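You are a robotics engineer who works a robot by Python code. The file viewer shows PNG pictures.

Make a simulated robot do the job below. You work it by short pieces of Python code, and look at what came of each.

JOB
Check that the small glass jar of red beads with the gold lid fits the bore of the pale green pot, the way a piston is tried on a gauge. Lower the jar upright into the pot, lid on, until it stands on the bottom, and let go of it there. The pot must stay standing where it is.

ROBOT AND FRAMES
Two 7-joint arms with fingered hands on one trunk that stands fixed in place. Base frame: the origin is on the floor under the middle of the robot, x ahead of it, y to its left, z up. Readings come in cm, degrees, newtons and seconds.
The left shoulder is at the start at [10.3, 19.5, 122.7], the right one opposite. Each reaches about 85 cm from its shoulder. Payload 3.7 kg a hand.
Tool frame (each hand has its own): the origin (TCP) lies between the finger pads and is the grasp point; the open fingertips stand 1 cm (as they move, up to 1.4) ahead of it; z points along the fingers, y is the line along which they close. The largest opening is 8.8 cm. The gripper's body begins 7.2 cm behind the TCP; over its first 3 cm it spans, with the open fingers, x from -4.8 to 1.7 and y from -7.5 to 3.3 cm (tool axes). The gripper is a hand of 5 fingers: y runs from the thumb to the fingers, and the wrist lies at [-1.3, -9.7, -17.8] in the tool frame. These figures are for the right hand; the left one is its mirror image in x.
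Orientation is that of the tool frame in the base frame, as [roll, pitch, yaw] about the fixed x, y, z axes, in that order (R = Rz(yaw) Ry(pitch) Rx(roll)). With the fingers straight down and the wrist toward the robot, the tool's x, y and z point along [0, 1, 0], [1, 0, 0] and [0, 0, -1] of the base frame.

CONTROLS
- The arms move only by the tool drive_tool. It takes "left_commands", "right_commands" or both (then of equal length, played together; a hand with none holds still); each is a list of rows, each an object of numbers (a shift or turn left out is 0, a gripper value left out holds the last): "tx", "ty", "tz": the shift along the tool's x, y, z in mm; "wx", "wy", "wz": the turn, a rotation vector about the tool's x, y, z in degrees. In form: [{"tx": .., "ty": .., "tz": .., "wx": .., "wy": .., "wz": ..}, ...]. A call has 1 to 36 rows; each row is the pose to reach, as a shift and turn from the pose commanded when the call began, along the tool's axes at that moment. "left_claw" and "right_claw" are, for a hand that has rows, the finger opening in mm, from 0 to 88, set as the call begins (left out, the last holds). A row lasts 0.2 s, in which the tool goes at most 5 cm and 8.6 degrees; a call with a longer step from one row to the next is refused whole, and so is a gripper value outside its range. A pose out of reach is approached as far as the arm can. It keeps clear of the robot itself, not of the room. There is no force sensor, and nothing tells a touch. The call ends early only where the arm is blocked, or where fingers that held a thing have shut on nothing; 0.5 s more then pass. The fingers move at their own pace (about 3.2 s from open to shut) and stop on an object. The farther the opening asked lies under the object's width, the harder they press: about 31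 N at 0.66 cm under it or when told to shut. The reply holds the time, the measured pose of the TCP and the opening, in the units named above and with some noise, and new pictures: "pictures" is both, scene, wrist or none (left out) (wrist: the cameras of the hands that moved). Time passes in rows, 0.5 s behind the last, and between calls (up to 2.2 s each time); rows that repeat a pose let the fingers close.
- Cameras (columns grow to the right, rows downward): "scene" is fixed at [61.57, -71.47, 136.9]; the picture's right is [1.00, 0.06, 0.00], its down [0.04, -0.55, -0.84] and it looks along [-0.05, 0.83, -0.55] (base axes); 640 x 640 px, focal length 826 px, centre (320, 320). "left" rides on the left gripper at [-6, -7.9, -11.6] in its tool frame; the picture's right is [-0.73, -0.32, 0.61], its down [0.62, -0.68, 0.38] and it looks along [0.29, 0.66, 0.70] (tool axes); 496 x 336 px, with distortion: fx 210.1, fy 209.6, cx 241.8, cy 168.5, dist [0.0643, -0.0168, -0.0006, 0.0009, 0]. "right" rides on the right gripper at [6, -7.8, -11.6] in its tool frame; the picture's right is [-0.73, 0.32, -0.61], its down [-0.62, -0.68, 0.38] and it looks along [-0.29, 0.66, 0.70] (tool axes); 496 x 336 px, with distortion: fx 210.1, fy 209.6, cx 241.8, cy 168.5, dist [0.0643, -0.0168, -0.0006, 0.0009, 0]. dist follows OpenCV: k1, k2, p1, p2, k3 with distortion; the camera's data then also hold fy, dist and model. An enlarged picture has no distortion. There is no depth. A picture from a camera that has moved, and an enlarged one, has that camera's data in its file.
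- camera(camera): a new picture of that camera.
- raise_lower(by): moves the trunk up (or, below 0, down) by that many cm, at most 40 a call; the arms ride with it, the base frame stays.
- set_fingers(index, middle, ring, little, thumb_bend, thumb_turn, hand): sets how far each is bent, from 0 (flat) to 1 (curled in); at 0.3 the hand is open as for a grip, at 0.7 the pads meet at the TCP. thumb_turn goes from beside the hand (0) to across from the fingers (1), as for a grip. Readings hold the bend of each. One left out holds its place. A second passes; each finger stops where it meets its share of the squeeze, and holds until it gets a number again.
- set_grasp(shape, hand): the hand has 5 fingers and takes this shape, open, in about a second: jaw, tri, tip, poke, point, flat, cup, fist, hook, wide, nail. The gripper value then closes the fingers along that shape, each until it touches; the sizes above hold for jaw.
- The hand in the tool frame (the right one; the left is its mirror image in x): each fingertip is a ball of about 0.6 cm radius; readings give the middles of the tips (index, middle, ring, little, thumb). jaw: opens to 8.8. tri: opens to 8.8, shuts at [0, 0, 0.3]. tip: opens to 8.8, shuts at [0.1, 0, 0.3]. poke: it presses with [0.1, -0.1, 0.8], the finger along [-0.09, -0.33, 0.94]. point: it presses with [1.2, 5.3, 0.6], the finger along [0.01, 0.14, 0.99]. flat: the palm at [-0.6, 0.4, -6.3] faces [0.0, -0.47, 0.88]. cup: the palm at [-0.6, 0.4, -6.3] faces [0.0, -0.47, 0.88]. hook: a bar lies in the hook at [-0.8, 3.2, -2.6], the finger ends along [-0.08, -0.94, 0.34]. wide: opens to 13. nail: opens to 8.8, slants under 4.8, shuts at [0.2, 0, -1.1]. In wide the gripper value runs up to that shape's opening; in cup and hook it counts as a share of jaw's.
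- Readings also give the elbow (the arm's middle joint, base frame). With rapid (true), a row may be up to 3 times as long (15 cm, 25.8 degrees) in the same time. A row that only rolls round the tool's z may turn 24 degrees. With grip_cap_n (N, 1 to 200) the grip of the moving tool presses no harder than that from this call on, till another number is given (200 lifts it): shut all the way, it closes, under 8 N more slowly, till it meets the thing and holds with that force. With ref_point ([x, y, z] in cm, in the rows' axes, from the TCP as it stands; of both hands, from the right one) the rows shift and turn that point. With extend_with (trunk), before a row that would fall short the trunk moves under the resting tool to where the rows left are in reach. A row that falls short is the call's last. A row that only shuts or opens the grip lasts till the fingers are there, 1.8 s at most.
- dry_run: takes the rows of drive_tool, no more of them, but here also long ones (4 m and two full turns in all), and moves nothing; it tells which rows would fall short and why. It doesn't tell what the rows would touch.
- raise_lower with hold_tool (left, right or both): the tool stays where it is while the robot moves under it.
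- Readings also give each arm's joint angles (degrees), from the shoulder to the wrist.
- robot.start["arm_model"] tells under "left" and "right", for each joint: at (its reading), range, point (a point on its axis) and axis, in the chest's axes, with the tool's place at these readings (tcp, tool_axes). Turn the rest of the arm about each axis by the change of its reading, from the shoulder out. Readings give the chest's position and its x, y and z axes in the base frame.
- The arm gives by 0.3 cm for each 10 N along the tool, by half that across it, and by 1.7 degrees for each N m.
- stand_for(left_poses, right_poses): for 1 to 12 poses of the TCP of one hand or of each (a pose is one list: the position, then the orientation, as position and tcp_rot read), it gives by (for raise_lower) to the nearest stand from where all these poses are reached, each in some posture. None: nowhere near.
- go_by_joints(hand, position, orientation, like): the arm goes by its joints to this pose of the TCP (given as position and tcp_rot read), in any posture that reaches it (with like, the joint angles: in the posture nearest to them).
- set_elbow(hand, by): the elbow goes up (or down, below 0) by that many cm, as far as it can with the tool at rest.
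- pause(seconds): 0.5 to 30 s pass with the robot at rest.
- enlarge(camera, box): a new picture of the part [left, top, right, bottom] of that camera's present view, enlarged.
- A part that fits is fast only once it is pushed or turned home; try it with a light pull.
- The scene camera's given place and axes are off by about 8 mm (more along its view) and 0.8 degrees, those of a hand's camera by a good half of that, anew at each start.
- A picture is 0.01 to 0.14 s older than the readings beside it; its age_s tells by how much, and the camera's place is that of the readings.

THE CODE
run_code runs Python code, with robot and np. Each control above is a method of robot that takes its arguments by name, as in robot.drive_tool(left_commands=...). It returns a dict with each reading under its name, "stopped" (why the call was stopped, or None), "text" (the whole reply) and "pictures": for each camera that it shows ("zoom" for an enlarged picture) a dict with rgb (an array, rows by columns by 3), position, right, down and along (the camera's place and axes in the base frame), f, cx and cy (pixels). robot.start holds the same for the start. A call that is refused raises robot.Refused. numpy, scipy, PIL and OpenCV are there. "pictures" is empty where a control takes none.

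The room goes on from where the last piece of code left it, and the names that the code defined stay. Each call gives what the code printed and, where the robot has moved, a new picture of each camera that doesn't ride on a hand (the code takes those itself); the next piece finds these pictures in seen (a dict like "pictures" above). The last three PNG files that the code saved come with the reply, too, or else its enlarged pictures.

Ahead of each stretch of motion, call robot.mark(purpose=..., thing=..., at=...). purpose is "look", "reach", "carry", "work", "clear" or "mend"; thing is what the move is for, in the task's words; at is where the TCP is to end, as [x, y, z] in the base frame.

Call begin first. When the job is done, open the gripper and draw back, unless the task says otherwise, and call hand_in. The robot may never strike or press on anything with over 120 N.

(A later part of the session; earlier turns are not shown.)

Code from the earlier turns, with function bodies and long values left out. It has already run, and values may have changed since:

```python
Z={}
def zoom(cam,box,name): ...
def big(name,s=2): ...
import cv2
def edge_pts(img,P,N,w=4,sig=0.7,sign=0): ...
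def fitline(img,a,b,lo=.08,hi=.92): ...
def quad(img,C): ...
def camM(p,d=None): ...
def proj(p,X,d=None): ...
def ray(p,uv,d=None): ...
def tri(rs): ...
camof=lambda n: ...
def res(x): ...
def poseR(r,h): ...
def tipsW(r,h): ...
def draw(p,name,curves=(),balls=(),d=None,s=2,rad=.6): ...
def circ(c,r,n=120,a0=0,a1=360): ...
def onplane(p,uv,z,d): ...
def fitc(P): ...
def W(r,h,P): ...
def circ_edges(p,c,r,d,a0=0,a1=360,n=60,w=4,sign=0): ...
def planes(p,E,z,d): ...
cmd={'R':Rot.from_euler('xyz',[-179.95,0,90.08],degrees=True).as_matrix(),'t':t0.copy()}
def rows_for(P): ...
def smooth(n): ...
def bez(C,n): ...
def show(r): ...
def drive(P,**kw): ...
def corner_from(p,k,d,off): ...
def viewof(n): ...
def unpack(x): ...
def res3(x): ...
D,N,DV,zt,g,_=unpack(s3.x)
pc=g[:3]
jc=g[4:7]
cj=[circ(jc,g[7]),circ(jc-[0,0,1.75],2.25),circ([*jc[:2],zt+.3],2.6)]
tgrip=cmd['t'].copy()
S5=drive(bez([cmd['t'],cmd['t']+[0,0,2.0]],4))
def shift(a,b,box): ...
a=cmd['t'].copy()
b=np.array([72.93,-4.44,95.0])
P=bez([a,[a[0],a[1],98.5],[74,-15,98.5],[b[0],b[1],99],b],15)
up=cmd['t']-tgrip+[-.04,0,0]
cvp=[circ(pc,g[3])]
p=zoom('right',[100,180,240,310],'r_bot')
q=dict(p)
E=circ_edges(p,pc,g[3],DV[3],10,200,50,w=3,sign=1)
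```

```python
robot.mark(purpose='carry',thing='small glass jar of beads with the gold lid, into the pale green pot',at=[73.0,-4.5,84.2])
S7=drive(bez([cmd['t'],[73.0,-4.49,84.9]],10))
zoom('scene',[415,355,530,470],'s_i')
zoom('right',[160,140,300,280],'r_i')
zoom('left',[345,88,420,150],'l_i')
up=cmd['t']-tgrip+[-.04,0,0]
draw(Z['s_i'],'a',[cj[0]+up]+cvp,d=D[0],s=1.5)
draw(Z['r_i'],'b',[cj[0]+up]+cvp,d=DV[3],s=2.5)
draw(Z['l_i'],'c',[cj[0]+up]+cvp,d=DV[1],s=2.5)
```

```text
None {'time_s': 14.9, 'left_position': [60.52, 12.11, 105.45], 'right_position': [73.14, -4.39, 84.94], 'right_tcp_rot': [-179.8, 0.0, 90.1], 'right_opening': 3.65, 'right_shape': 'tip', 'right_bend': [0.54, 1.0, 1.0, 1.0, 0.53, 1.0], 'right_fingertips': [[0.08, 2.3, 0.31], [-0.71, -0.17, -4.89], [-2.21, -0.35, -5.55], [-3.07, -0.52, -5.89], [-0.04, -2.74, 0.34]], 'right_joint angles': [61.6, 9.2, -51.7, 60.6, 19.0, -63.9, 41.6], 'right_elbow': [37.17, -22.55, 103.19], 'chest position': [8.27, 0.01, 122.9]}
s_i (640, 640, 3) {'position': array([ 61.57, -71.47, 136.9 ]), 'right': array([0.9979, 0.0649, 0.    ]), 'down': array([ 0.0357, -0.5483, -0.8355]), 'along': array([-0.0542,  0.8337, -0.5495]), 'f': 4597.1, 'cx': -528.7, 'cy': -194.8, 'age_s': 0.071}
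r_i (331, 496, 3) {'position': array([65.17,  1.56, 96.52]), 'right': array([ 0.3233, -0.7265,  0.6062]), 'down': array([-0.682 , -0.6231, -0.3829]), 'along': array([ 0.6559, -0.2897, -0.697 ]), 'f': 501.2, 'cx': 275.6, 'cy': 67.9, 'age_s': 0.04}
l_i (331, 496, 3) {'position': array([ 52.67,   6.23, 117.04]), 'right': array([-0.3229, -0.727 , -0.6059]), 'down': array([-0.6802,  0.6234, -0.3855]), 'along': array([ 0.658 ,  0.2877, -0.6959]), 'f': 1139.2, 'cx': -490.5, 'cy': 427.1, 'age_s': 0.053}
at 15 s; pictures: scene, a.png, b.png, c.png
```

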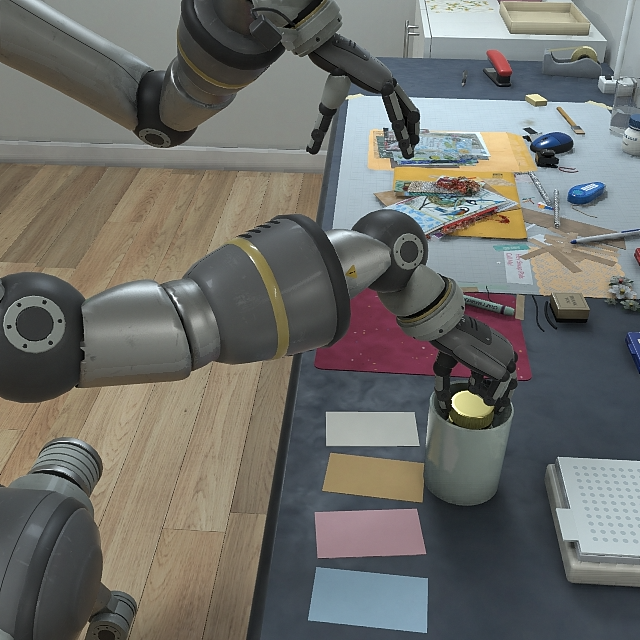

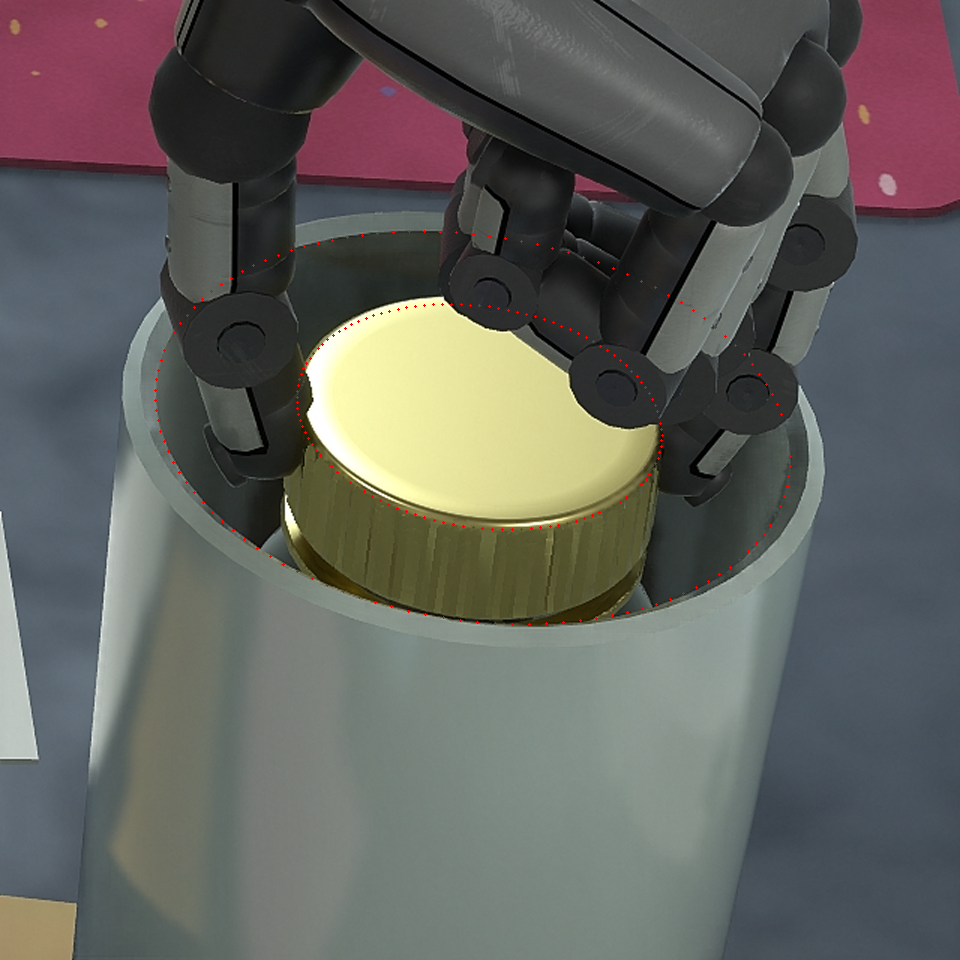

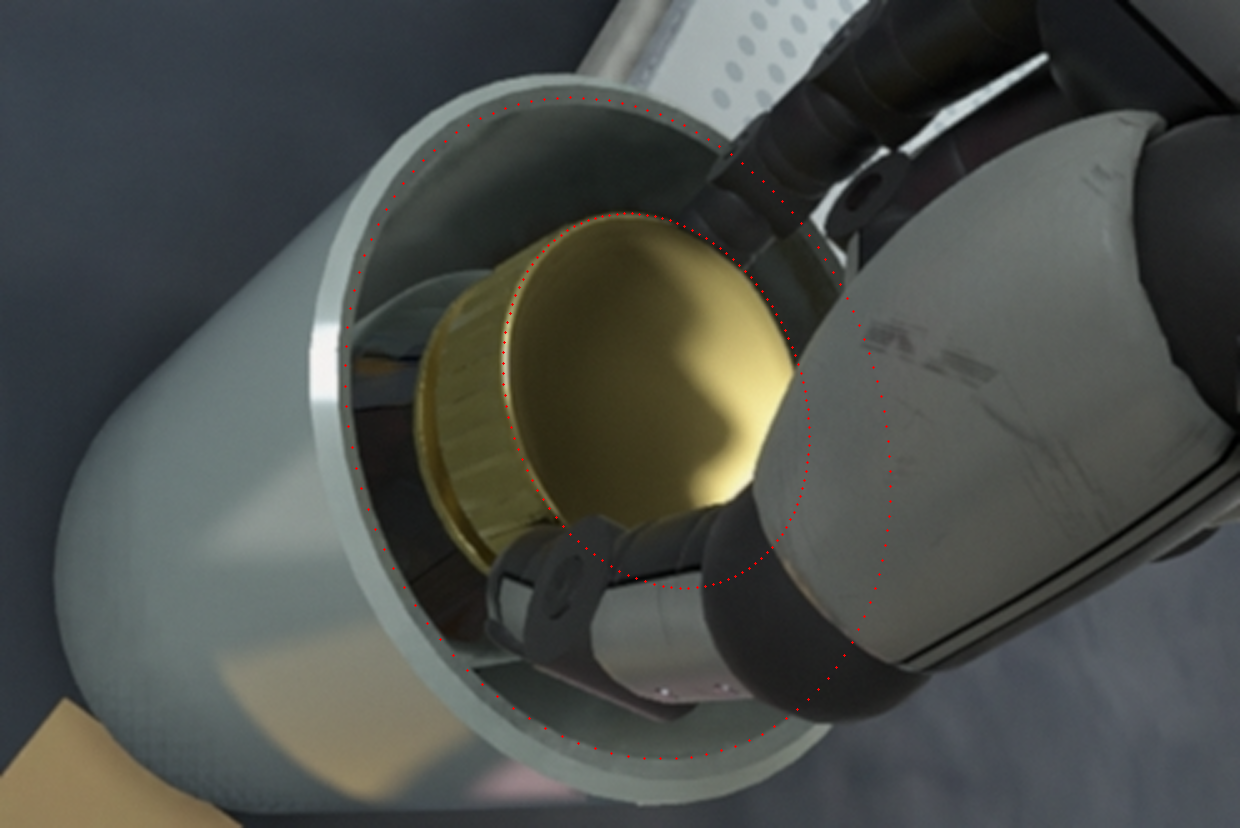

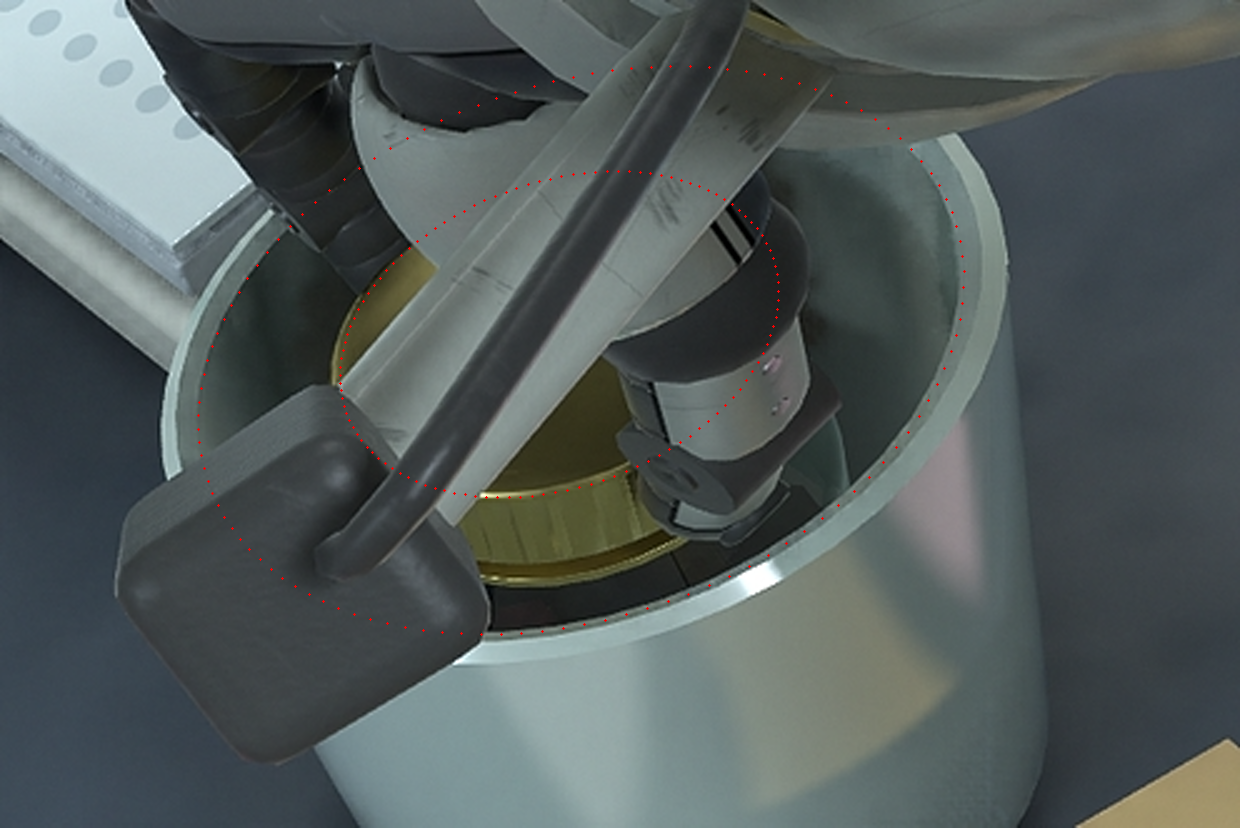

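```python
prev=cmd['t'].copy()
S8=drive(bez([cmd['t'],[72.98,-4.52,84.1]],4))
zoom('scene',[415,355,530,470],'s_j')
zoom('right',[160,140,300,280],'r_j')
zoom('left',[345,88,420,150],'l_j')
up=cmd['t']-tgrip+[-.04,0,0]
print('expected',proj(Z['s_j'],jc+up,D[0])-proj(Z['s_j'],jc+up+prev-cmd['t'],D[0]))
print('lid',shift('s_i','s_j',(230,290,370,365)),'hand',shift('s_i','s_j',(380,40,540,200)),'thumb',shift('s_i','s_j',(128,200,190,300)),'pot',shift('s_i','s_j',(70,270,115,380)))
print('lid in hand',shift('r_i','r_j',(192,90,260,190)))
draw(Z['s_j'],'a',[cj[0]+up]+cvp,d=D[0],s=1.5)
draw(Z['r_j'],'b',[cj[0]+up]+cvp,d=DV[3],s=2.5)
draw(Z['l_j'],'c',[cj[0]+up]+cvp,d=DV[1],s=2.5)
```

```text
None {'time_s': 16.0, 'left_position': [60.46, 12.09, 105.48], 'right_position': [73.11, -4.39, 84.54], 'right_tcp_rot': [179.9, -0.2, 90.0], 'right_opening': 3.64, 'right_shape': 'tip', 'right_bend': [0.54, 1.0, 1.0, 1.0, 0.53, 1.0], 'right_fingertips': [[0.08, 2.3, 0.31], [-0.71, -0.17, -4.89], [-2.21, -0.35, -5.55], [-3.07, -0.52, -5.89], [-0.04, -2.74, 0.34]], 'right_joint angles': [61.4, 8.8, -51.8, 59.4, 18.7, -62.7, 41.5], 'right_elbow': [37.3, -21.83, 103.47], 'chest position': [8.27, -0.09, 123.08]}
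s_j (640, 640, 3) {'position': array([ 61.57, -71.47, 136.9 ]), 'right': array([0.9979, 0.0649, 0.    ]), 'down': array([ 0.0357, -0.5483, -0.8355]), 'along': array([-0.0542,  0.8337, -0.5495]), 'f': 4597.1, 'cx': -528.7, 'cy': -194.8, 'age_s': 0.117}
r_j (331, 496, 3) {'position': array([65.24,  1.51, 96.03]), 'right': array([ 0.3222, -0.7267,  0.6066]), 'down': array([-0.6795, -0.6237, -0.3863]), 'along': array([ 0.6591, -0.2878, -0.6948]), 'f': 501.2, 'cx': 275.6, 'cy': 67.9, 'age_s': 0.052}
l_j (331, 496, 3) {'position': array([ 52.6 ,   6.22, 117.06]), 'right': array([-0.3227, -0.727 , -0.6061]), 'down': array([-0.6799,  0.6235, -0.3859]), 'along': array([ 0.6584,  0.2876, -0.6955]), 'f': 1139.2, 'cx': -490.5, 'cy': 427.1, 'age_s': 0.032}
expected [[-5.67288707 35.56655751]]
lid [ 0.15 16.76  0.99] hand [-3.06 23.2   0.96] thumb [-0.38 21.31  0.91] pot [ 0.67 -1.37  0.95]
lid in hand [ 0.67 -0.25  0.97]
at 16 s; pictures: scene, a.png, b.png, c.png
```

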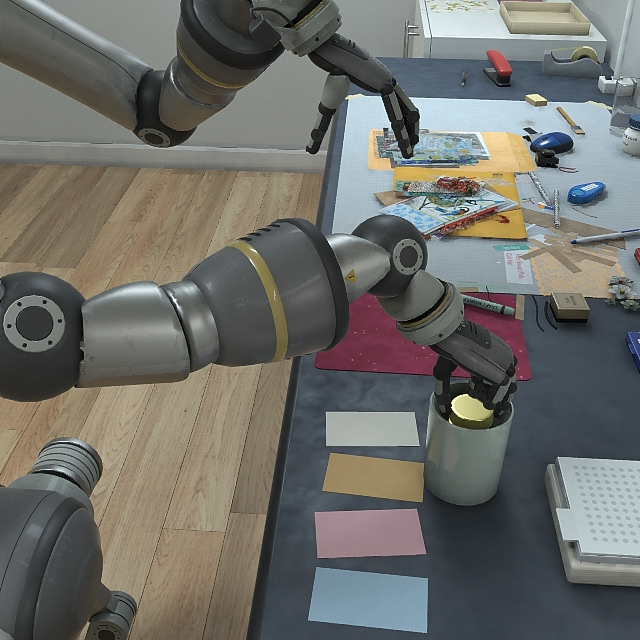

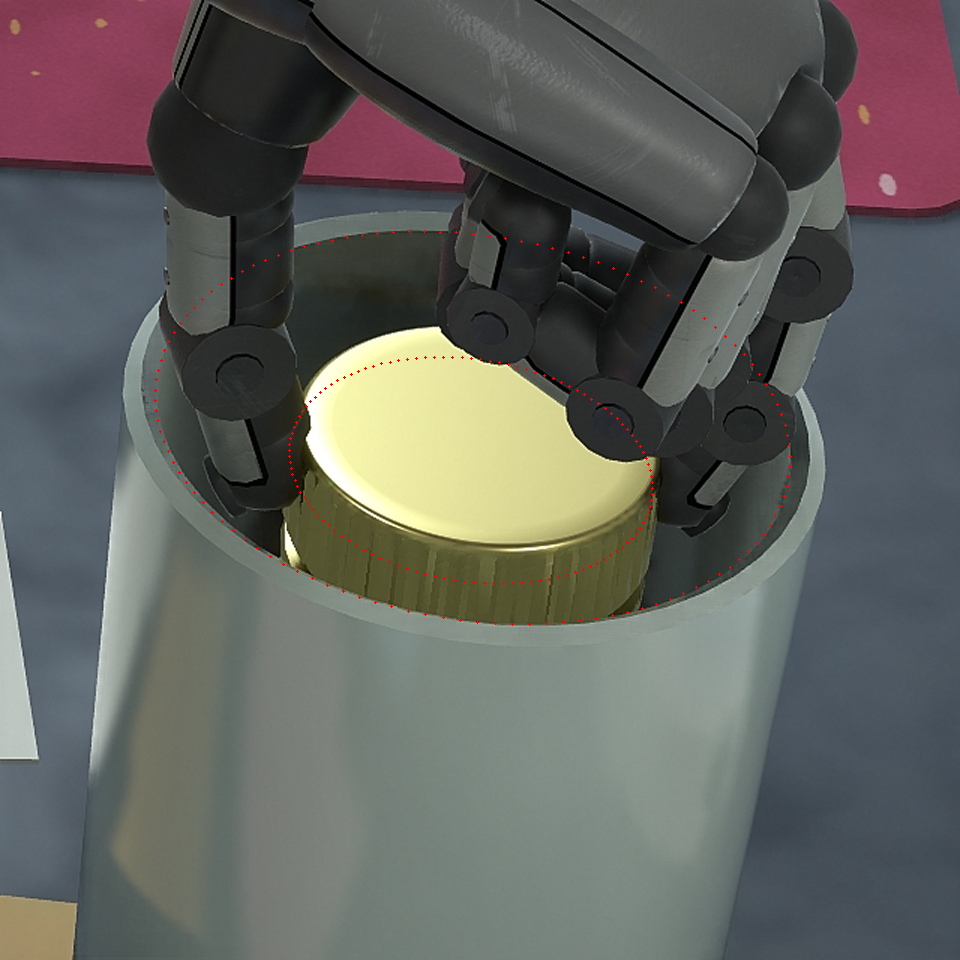

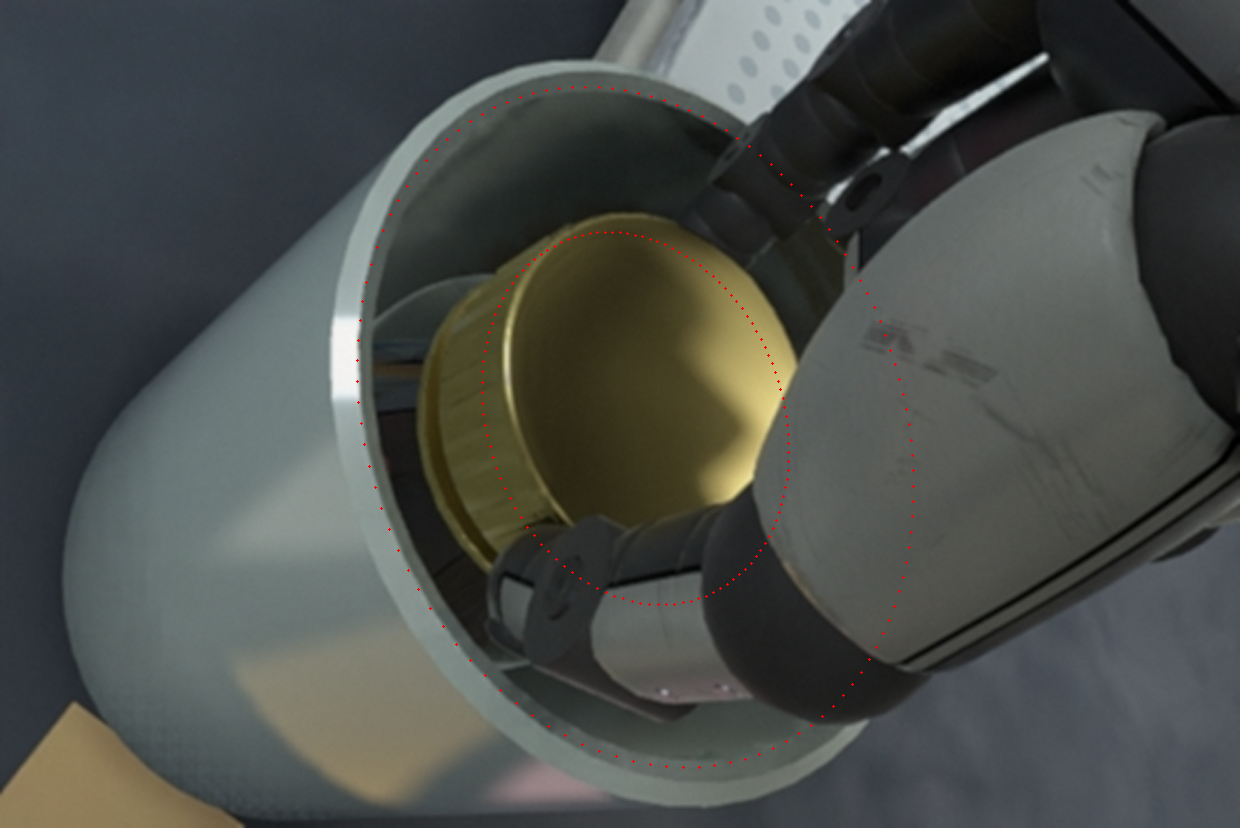

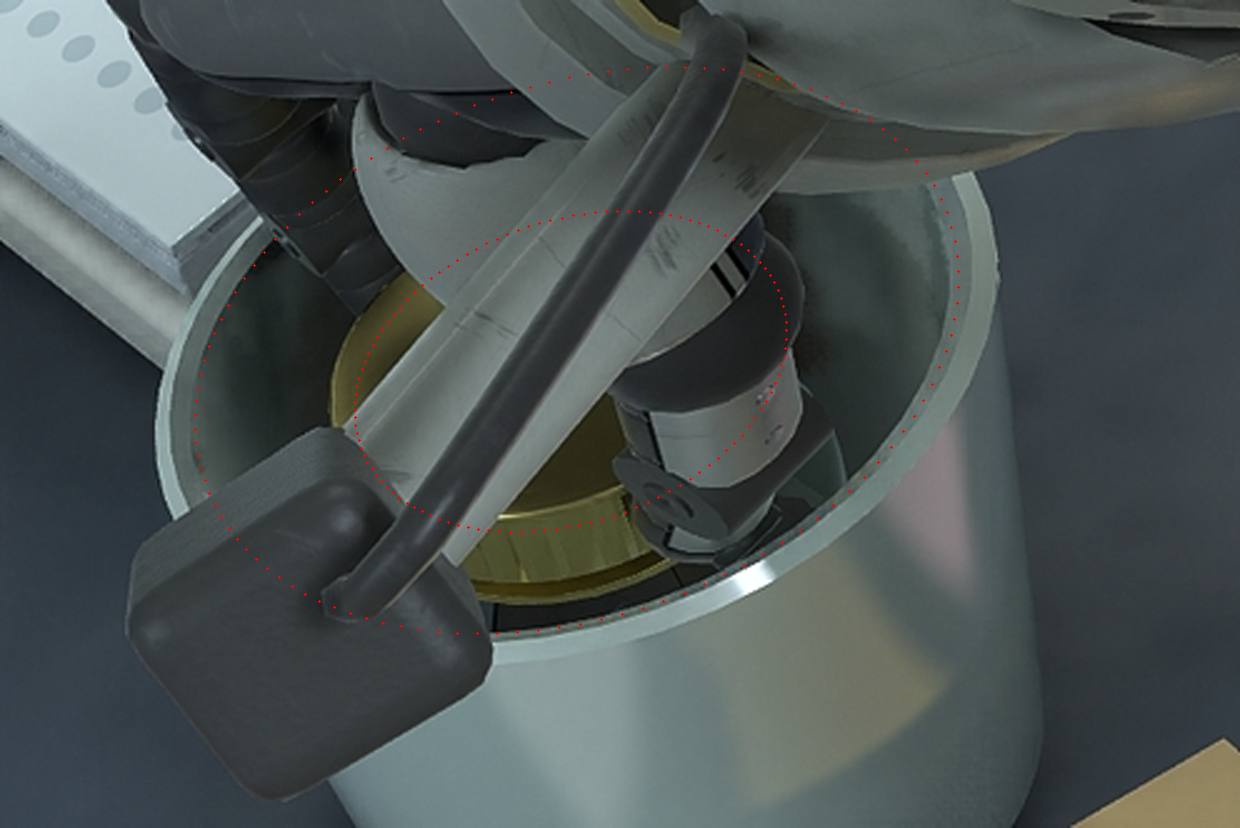

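```python
robot.mark(purpose='clear',thing='small glass jar of beads with the gold lid',at=[72.9,-4.5,88.5])
tg=np.array([72.92,-4.52,84.48])
S9=drive([tg-[0,0,.1],tg],right_claw=45.5)
zoom('scene',[415,355,530,470],'s_k')
zoom('right',[160,140,300,280],'r_k')
print('lid',shift('s_j','s_k',(230,305,370,380)),'hand',shift('s_j','s_k',(380,40,540,200)),'pot',shift('s_j','s_k',(75,330,560,450)))
draw(Z['s_k'],'a',cvp,d=D[0],s=1.5)
draw(Z['r_k'],'b',cvp,d=DV[3],s=2.5)
```

```text
None {'time_s': 16.8, 'left_position': [60.5, 12.11, 105.46], 'right_position': [72.87, -4.48, 84.58], 'right_tcp_rot': [179.9, 0.0, 90.0], 'right_opening': 4.14, 'right_shape': 'tip', 'right_bend': [0.52, 1.0, 1.0, 1.0, 0.51, 1.0], 'right_fingertips': [[0.0, 2.57, 0.32], [-0.71, -0.17, -4.89], [-2.21, -0.35, -5.55], [-3.07, -0.52, -5.89], [0.02, -2.88, 0.26]], 'right_joint angles': [61.2, 9.2, -51.7, 60.5, 18.8, -63.5, 41.6], 'right_elbow': [37.12, -22.77, 103.34], 'chest position': [8.42, 0.01, 123.2]}
s_k (640, 640, 3) {'position': array([ 61.57, -71.47, 136.9 ]), 'right': array([0.9979, 0.0649, 0.    ]), 'down': array([ 0.0357, -0.5483, -0.8355]), 'along': array([-0.0542,  0.8337, -0.5495]), 'f': 4597.1, 'cx': -528.7, 'cy': -194.8, 'age_s': 0.114}
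r_k (331, 496, 3) {'position': array([65.04,  1.38, 96.17]), 'right': array([ 0.3251, -0.7258,  0.6062]), 'down': array([-0.6808, -0.6246, -0.3826]), 'along': array([ 0.6563, -0.2884, -0.6973]), 'f': 501.2, 'cx': 275.6, 'cy': 67.9, 'age_s': 0.049}
lid [-6.68  3.98  0.99] hand [-6.18 -0.66  0.97] pot [-5.35  4.15  0.94]
at 17 s; pictures: scene, r_k.png, a.png, b.png
```

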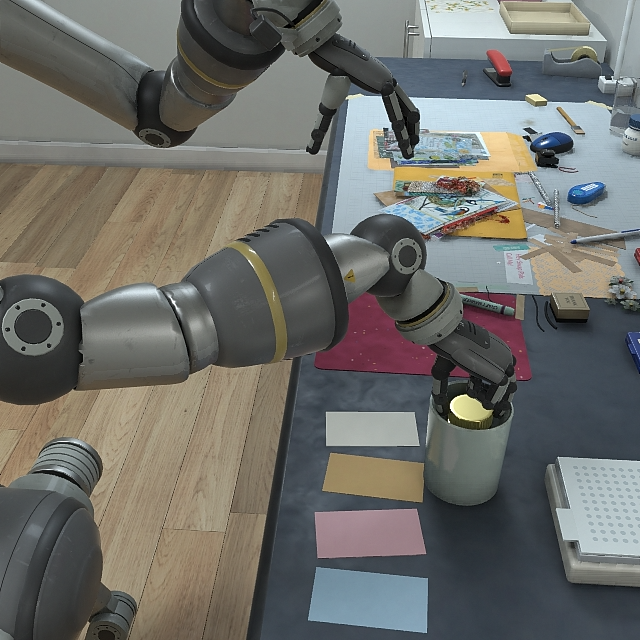

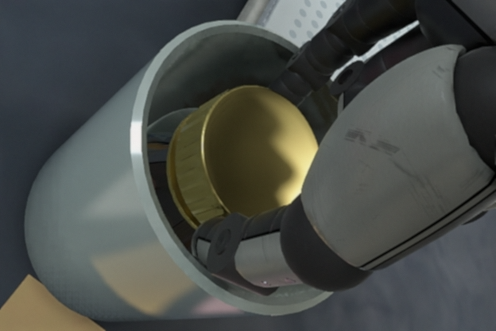

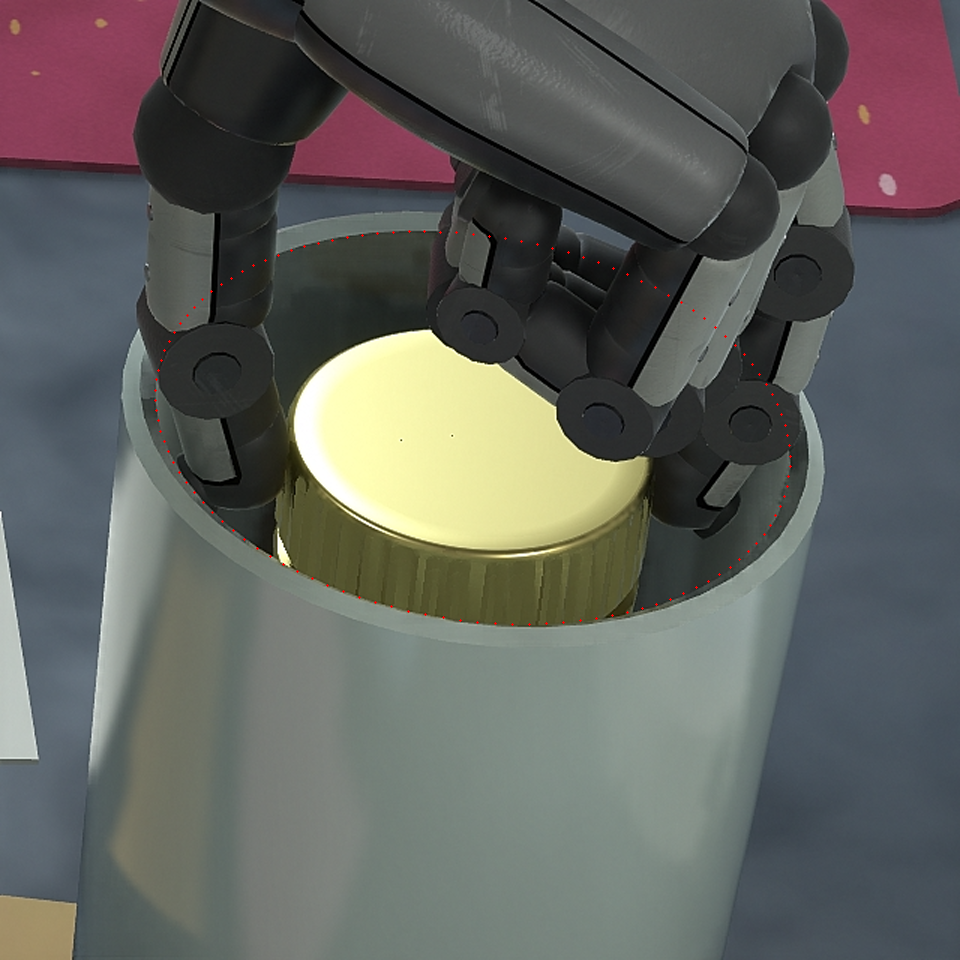

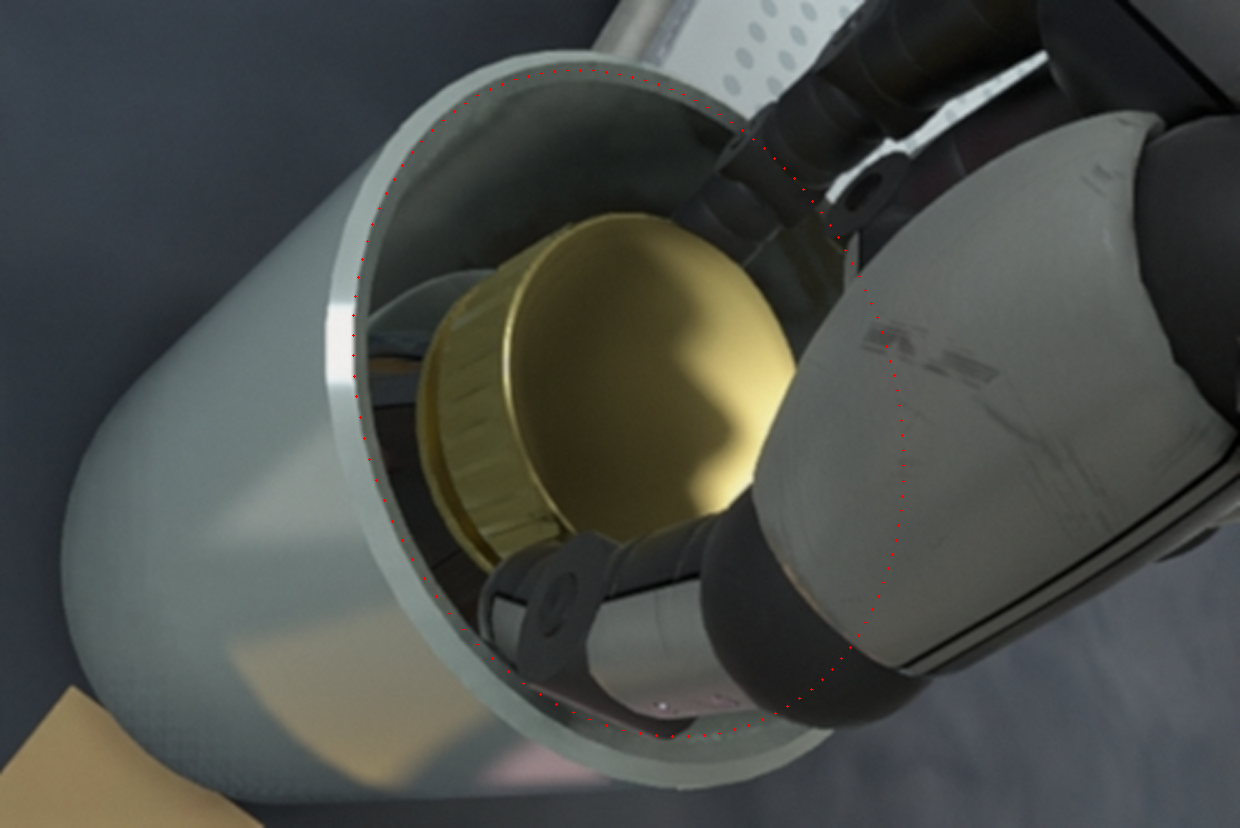

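```python
r=robot.camera(camera='right'); print(r['text'][:1500])
zoom('scene',[415,355,530,470],'s_m')
zoom('right',[160,140,300,280],'r_m')
zoom('left',[345,88,420,150],'l_m')
print('lid',shift('s_k','s_m',(230,305,370,380)),'hand',shift('s_k','s_m',(380,40,540,200)),'thumb',shift('s_k','s_m',(115,220,175,320)),'index',shift('s_k','s_m',(465,255,525,350)))
print('pot L',shift('s_i','s_m',(55,300,100,420)),'pot R',shift('s_i','s_m',(520,320,580,420)))
draw(Z['s_m'],'a',[],d=D[0],s=1.5)
draw(Z['r_m'],'b',[],d=DV[3],s=2.5)
draw(Z['l_m'],'c',cvp,d=DV[1],s=2.5)
```

```text
taken
s_m (640, 640, 3) {'position': array([ 61.57, -71.47, 136.9 ]), 'right': array([0.9979, 0.0649, 0.    ]), 'down': array([ 0.0357, -0.5483, -0.8355]), 'along': array([-0.0542,  0.8337, -0.5495]), 'f': 4597.1, 'cx': -528.7, 'cy': -194.8, 'age_s': 0.114}
r_m (331, 496, 3) {'position': array([65.04,  1.38, 96.17]), 'right': array([ 0.3251, -0.7258,  0.6062]), 'down': array([-0.6808, -0.6246, -0.3826]), 'along': array([ 0.6563, -0.2884, -0.6973]), 'f': 501.2, 'cx': 275.6, 'cy': 67.9, 'age_s': 0.049}
l_m (331, 496, 3) {'position': array([ 52.65,   6.23, 117.04]), 'right': array([-0.3229, -0.727 , -0.6059]), 'down': array([-0.6803,  0.6234, -0.3855]), 'along': array([ 0.6579,  0.2878, -0.6959]), 'f': 1139.2, 'cx': -490.5, 'cy': 427.1, 'age_s': 0.029}
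lid [0.01 0.01 1.  ] hand [-0.  0.  1.] thumb [-0. -0.  1.] index [-0. -0.  1.]
pot L [-0.   -1.59  0.99] pot R [-0.07 -0.22  0.99]
at 17 s; pictures: a.png, b.png, c.png
```

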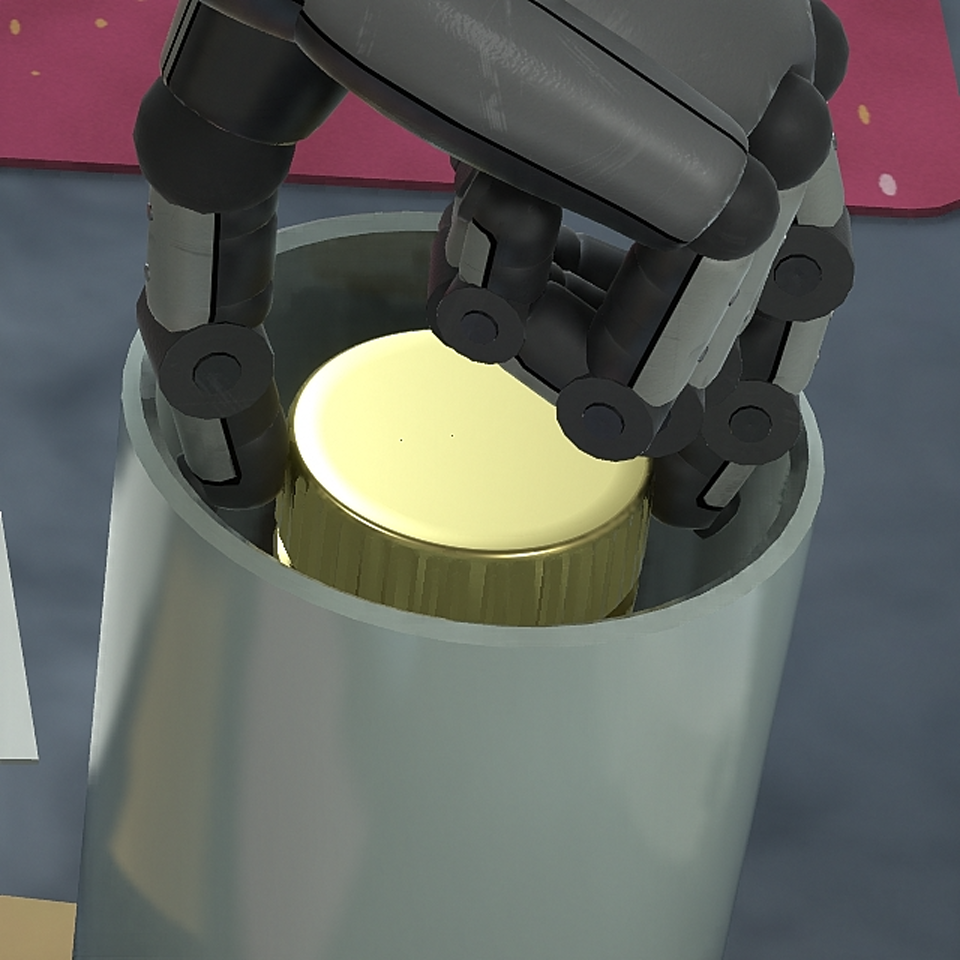

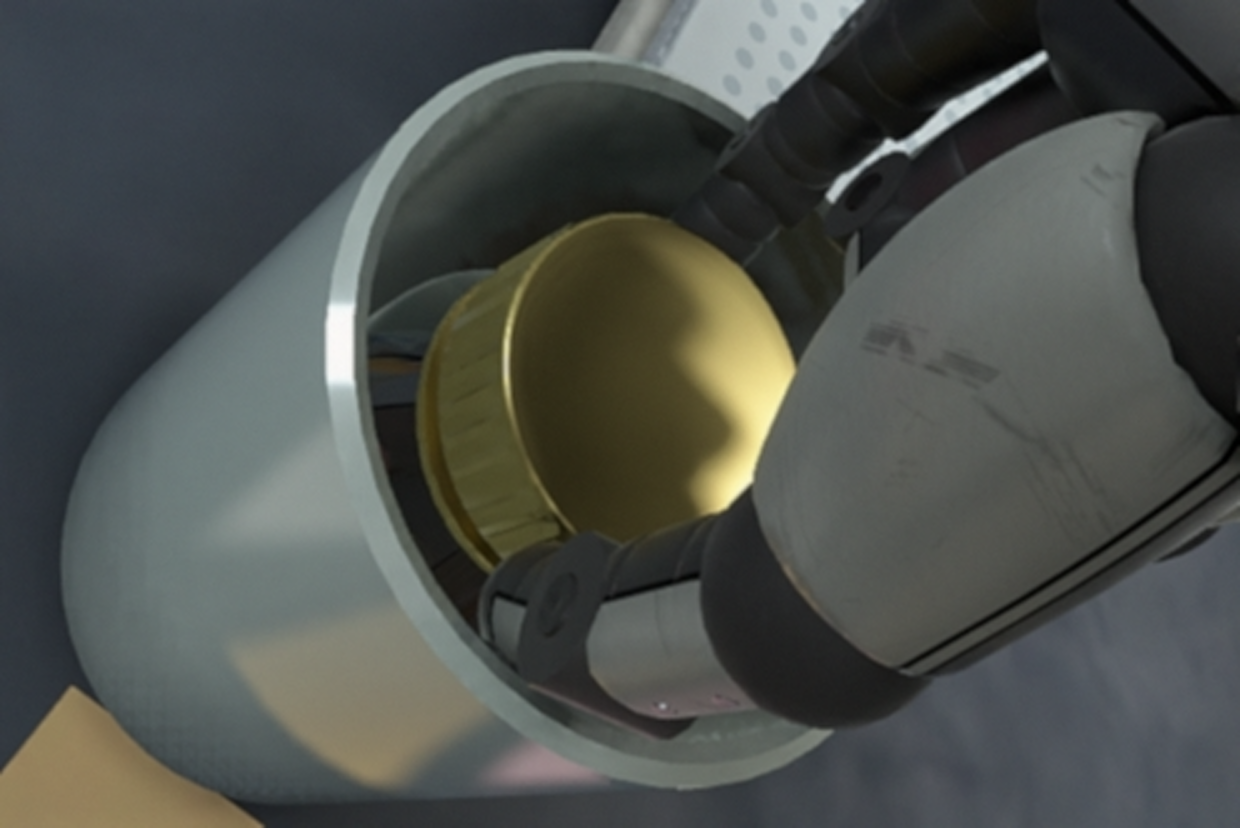

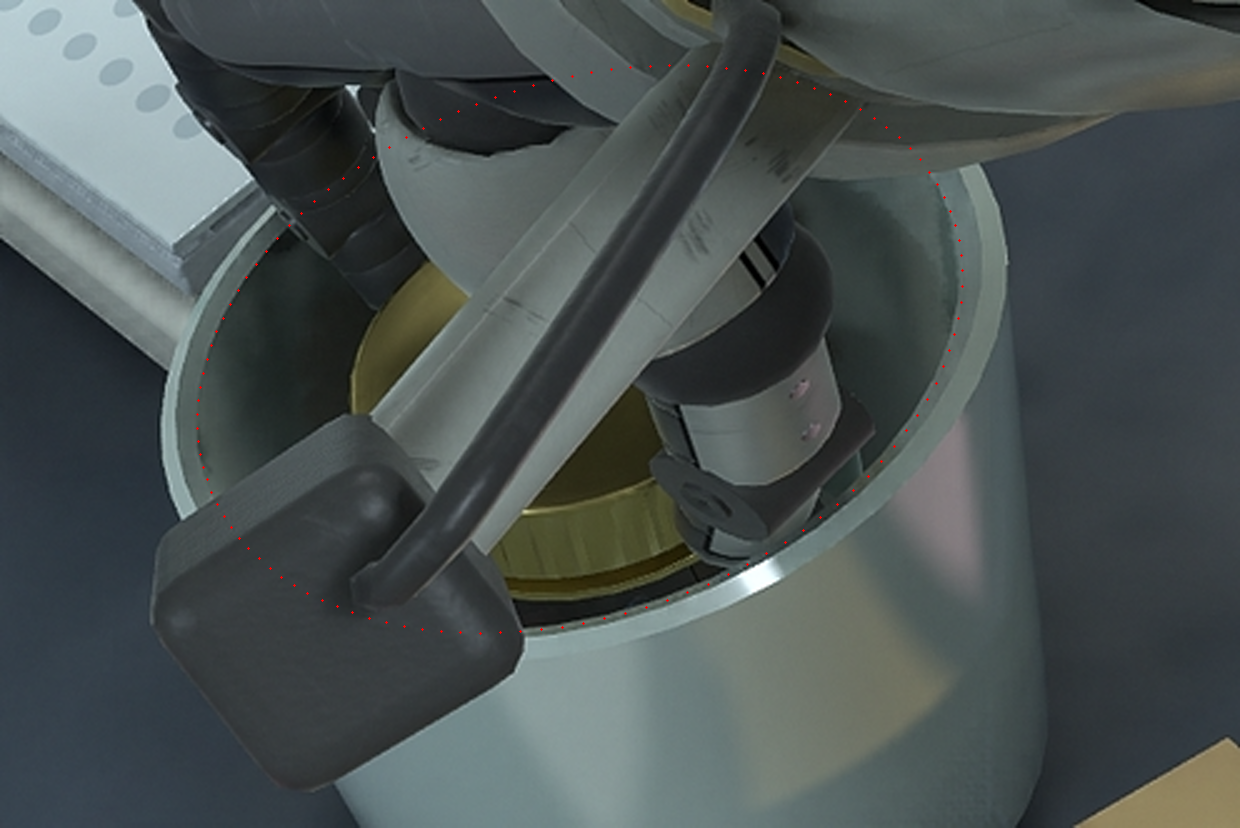

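```python
a=cmd['t'].copy()
S10=drive([a+[.04,0,0],a+[.08,0,.05],a+[.08,0,.5],a+[.08,0,1.5],a+[.08,0,3.0],a+[.08,0,4.0]],right_claw=49.5)
zoom('scene',[415,355,530,470],'s_n')
zoom('right',[120,150,280,310],'r_n')
print('lid',shift('s_k','s_n',(230,315,370,380)))
print('pot L',shift('s_i','s_n',(55,300,100,420)),'pot R',shift('s_i','s_n',(520,320,580,420)))
draw(Z['s_n'],'a',cvp,d=D[0],s=1.5)
draw(Z['r_n'],'b',cvp,d=DV[3],s=2.5)
```

```text
None {'time_s': 20.1, 'left_position': [60.5, 12.1, 105.46], 'right_position': [72.97, -4.36, 88.47], 'right_tcp_rot': [179.9, 0.0, 90.0], 'right_opening': 4.4, 'right_shape': 'tip', 'right_bend': [0.5, 0.94, 0.95, 0.96, 0.51, 1.0], 'right_fingertips': [[0.03, 2.81, 0.3], [-0.76, -0.3, -4.06], [-2.08, -0.69, -4.7], [-3.22, -0.73, -5.2], [-0.02, -2.98, 0.3]], 'right_joint angles': [63.1, 10.1, -50.3, 65.1, 20.0, -69.0, 40.9], 'right_elbow': [37.99, -23.01, 104.13], 'chest position': [8.41, 0.01, 123.2]}
s_n (640, 640, 3) {'position': array([ 61.57, -71.47, 136.9 ]), 'right': array([0.9979, 0.0649, 0.    ]), 'down': array([ 0.0357, -0.5483, -0.8355]), 'along': array([-0.0542,  0.8337, -0.5495]), 'f': 4597.1, 'cx': -528.7, 'cy': -194.8, 'age_s': 0.068}
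r_n (331, 496, 3) {'position': array([ 65.17,   1.47, 100.08]), 'right': array([ 0.3249, -0.7255,  0.6067]), 'down': array([-0.6809, -0.6246, -0.3823]), 'along': array([ 0.6563, -0.2888, -0.6971]), 'f': 442.8, 'cx': 333.8, 'cy': 38.9, 'age_s': 0.037}
lid [18.72 -9.68  0.98]
pot L [10.01 -2.91  0.99] pot R [-2.74 -4.71  0.74]
at 20 s; pictures: scene, r_n.png, a.png, b.png
```

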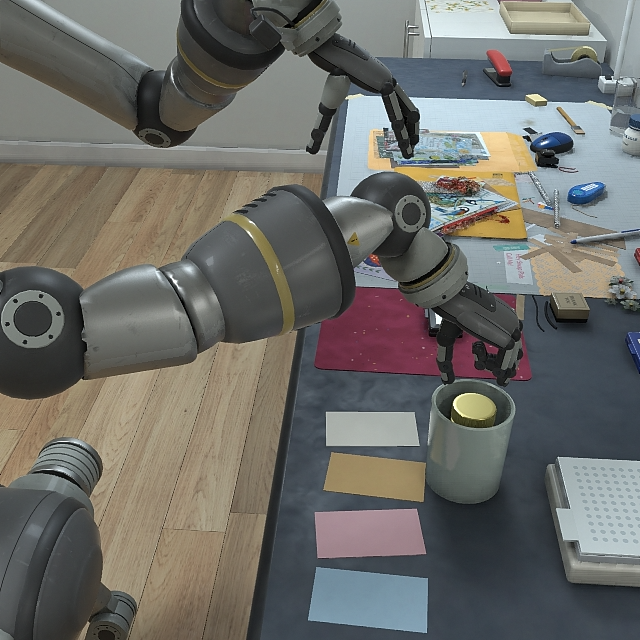

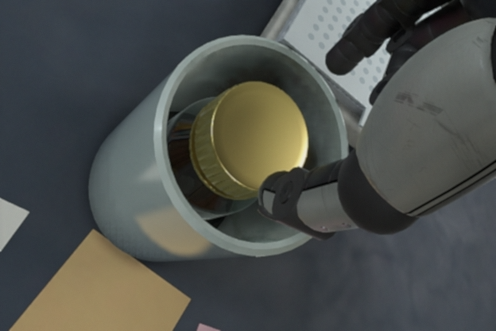

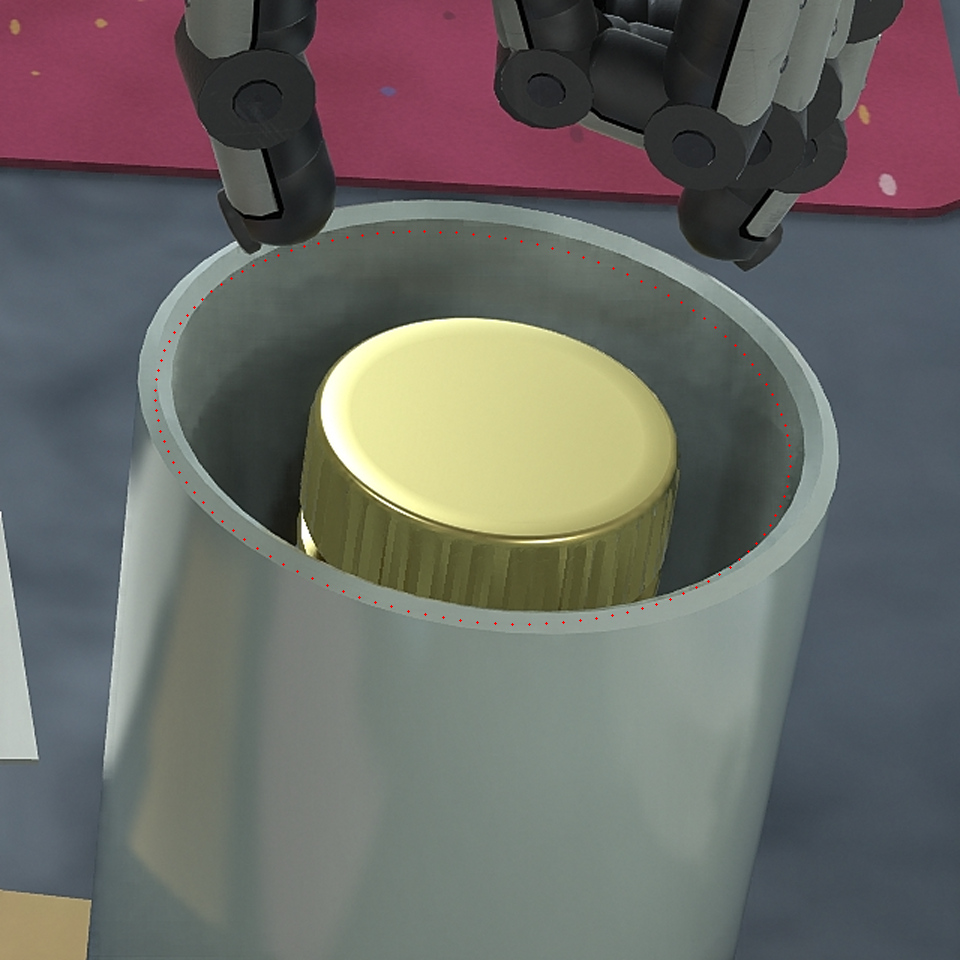

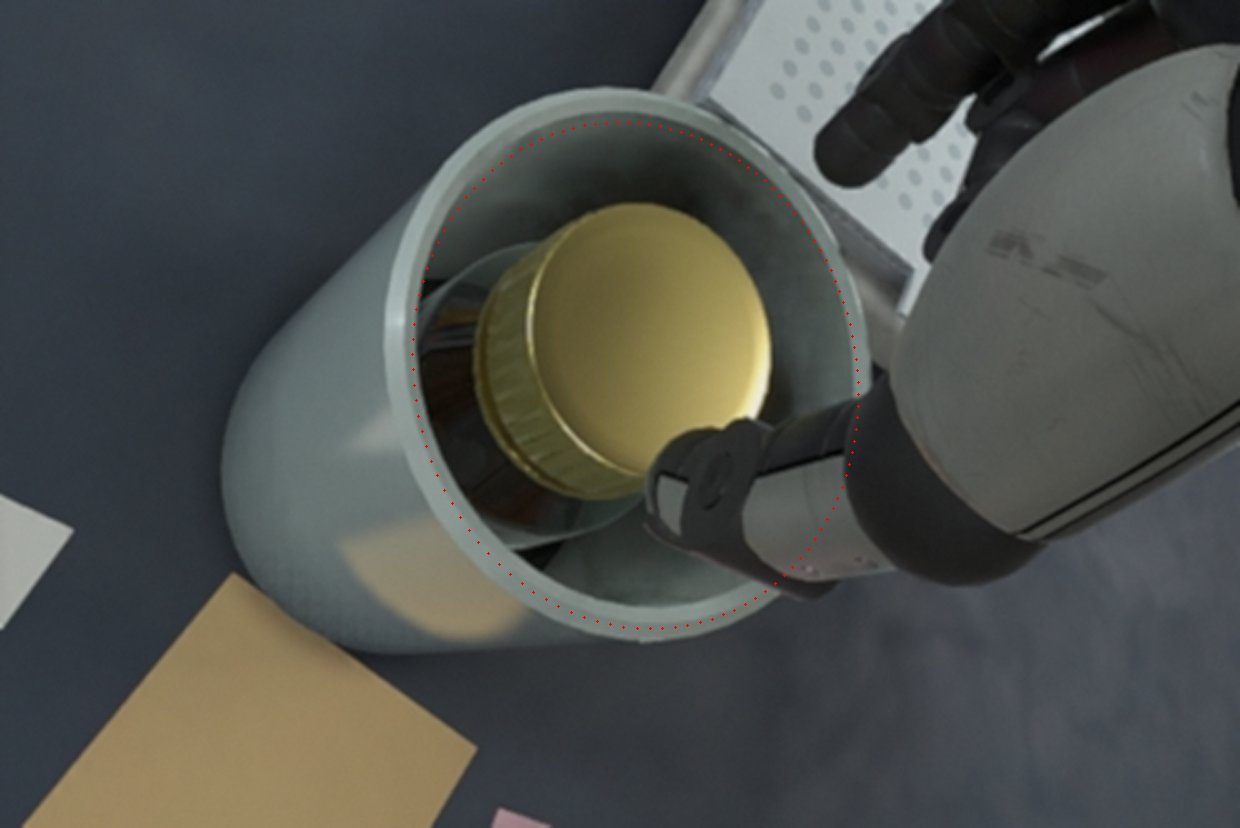

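```python
robot.mark(purpose='clear',thing='pale green pot',at=[64,-14,101])
a=cmd['t'].copy()
S11=drive(bez([a,a+[0,0,7],[64,-14,101]],8),right_claw=88)
zoom('scene',[400,370,540,510],'s_f')
zoom('left',[330,70,440,180],'l_f')
p=Z['s_f']
c0=pc+[.15,.25,0]
E=circ_edges(p,c0,g[3],D[0],w=5,sign=1); f=fitc(planes(p,E,pc[2],D[0])); print('pot scene',f,f[0]-pc[:2])
E=circ_edges(Z['l_f'],c0,g[3],DV[1],w=3,sign=1); print('pot left',fitc(planes(Z['l_f'],E,pc[2],DV[1])))
lid=np.array([(318,400),(360,343),(465,318),(600,353),(677,445),(640,518),(530,541),(400,507),(335,452)])/1.5
for z in (84.5,84.65,84.8): print(z,fitc(planes(Z['s_n'],lid,z,D[0])))
lc=fitc(planes(Z['s_n'],lid,84.65,D[0]))[0]
cc=[circ([*f[0],pc[2]],g[3]),circ([*f[0],zt],4.03),circ([*lc,84.65],2.18)]
draw(Z['s_f'],'a',cc,d=D[0],s=1.5)
draw(Z['l_f'],'b',cc,d=DV[1],s=2.5)
```

```text
None {'time_s': 22.2, 'left_position': [60.51, 12.09, 105.44], 'right_position': [64.15, -14.01, 101.12], 'right_tcp_rot': [179.9, 0.0, 89.9], 'right_opening': 8.15, 'right_shape': 'tip', 'right_bend': [0.31, 0.93, 0.95, 0.96, 0.33, 0.97], 'right_fingertips': [[0.0, 4.72, 0.17], [-0.76, -0.3, -4.06], [-2.08, -0.69, -4.7], [-3.22, -0.73, -5.2], [-0.03, -5.02, 0.14]], 'right_joint angles': [60.8, 30.9, -41.7, 103.2, 32.1, -92.2, 42.3], 'right_elbow': [34.48, -34.91, 105.3], 'chest position': [8.41, 0.01, 123.21]}
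s_f (640, 640, 3) {'position': array([ 61.57, -71.47, 136.9 ]), 'right': array([0.9979, 0.0649, 0.    ]), 'down': array([ 0.0357, -0.5483, -0.8355]), 'along': array([-0.0542,  0.8337, -0.5495]), 'f': 3776.2, 'cx': -365.7, 'cy': -228.6, 'age_s': 0.066}
l_f (331, 496, 3) {'position': array([ 52.65,   6.22, 117.05]), 'right': array([-0.3229, -0.727 , -0.6059]), 'down': array([-0.6801,  0.6235, -0.3856]), 'along': array([ 0.6581,  0.2876, -0.6958]), 'f': 644.1, 'cx': -175.1, 'cy': 295.5, 'age_s': 0.03}
pot scene (array([73.02812393, -4.28446526]), np.float64(3.7987400288892994), np.float64(0.01720163502572491)) [0.20063631 0.25923777]
pot left (array([73.05117803, -4.2718047 ]), np.float64(3.780907476325513), np.float64(0.021490005229902458))
84.5 (array([73.25044503, -4.05914392]), np.float64(2.1619795351634017), np.float64(0.04355311643202912))
84.65 (array([73.21699825, -4.25081749]), np.float64(2.1558034486936104), np.float64(0.043428699059524296))
84.8 (array([73.18355147, -4.44249106]), np.float64(2.1496273622223905), np.float64(0.04330428168702619))
at 23 s; pictures: scene, l_f.png, a.png, b.png
```

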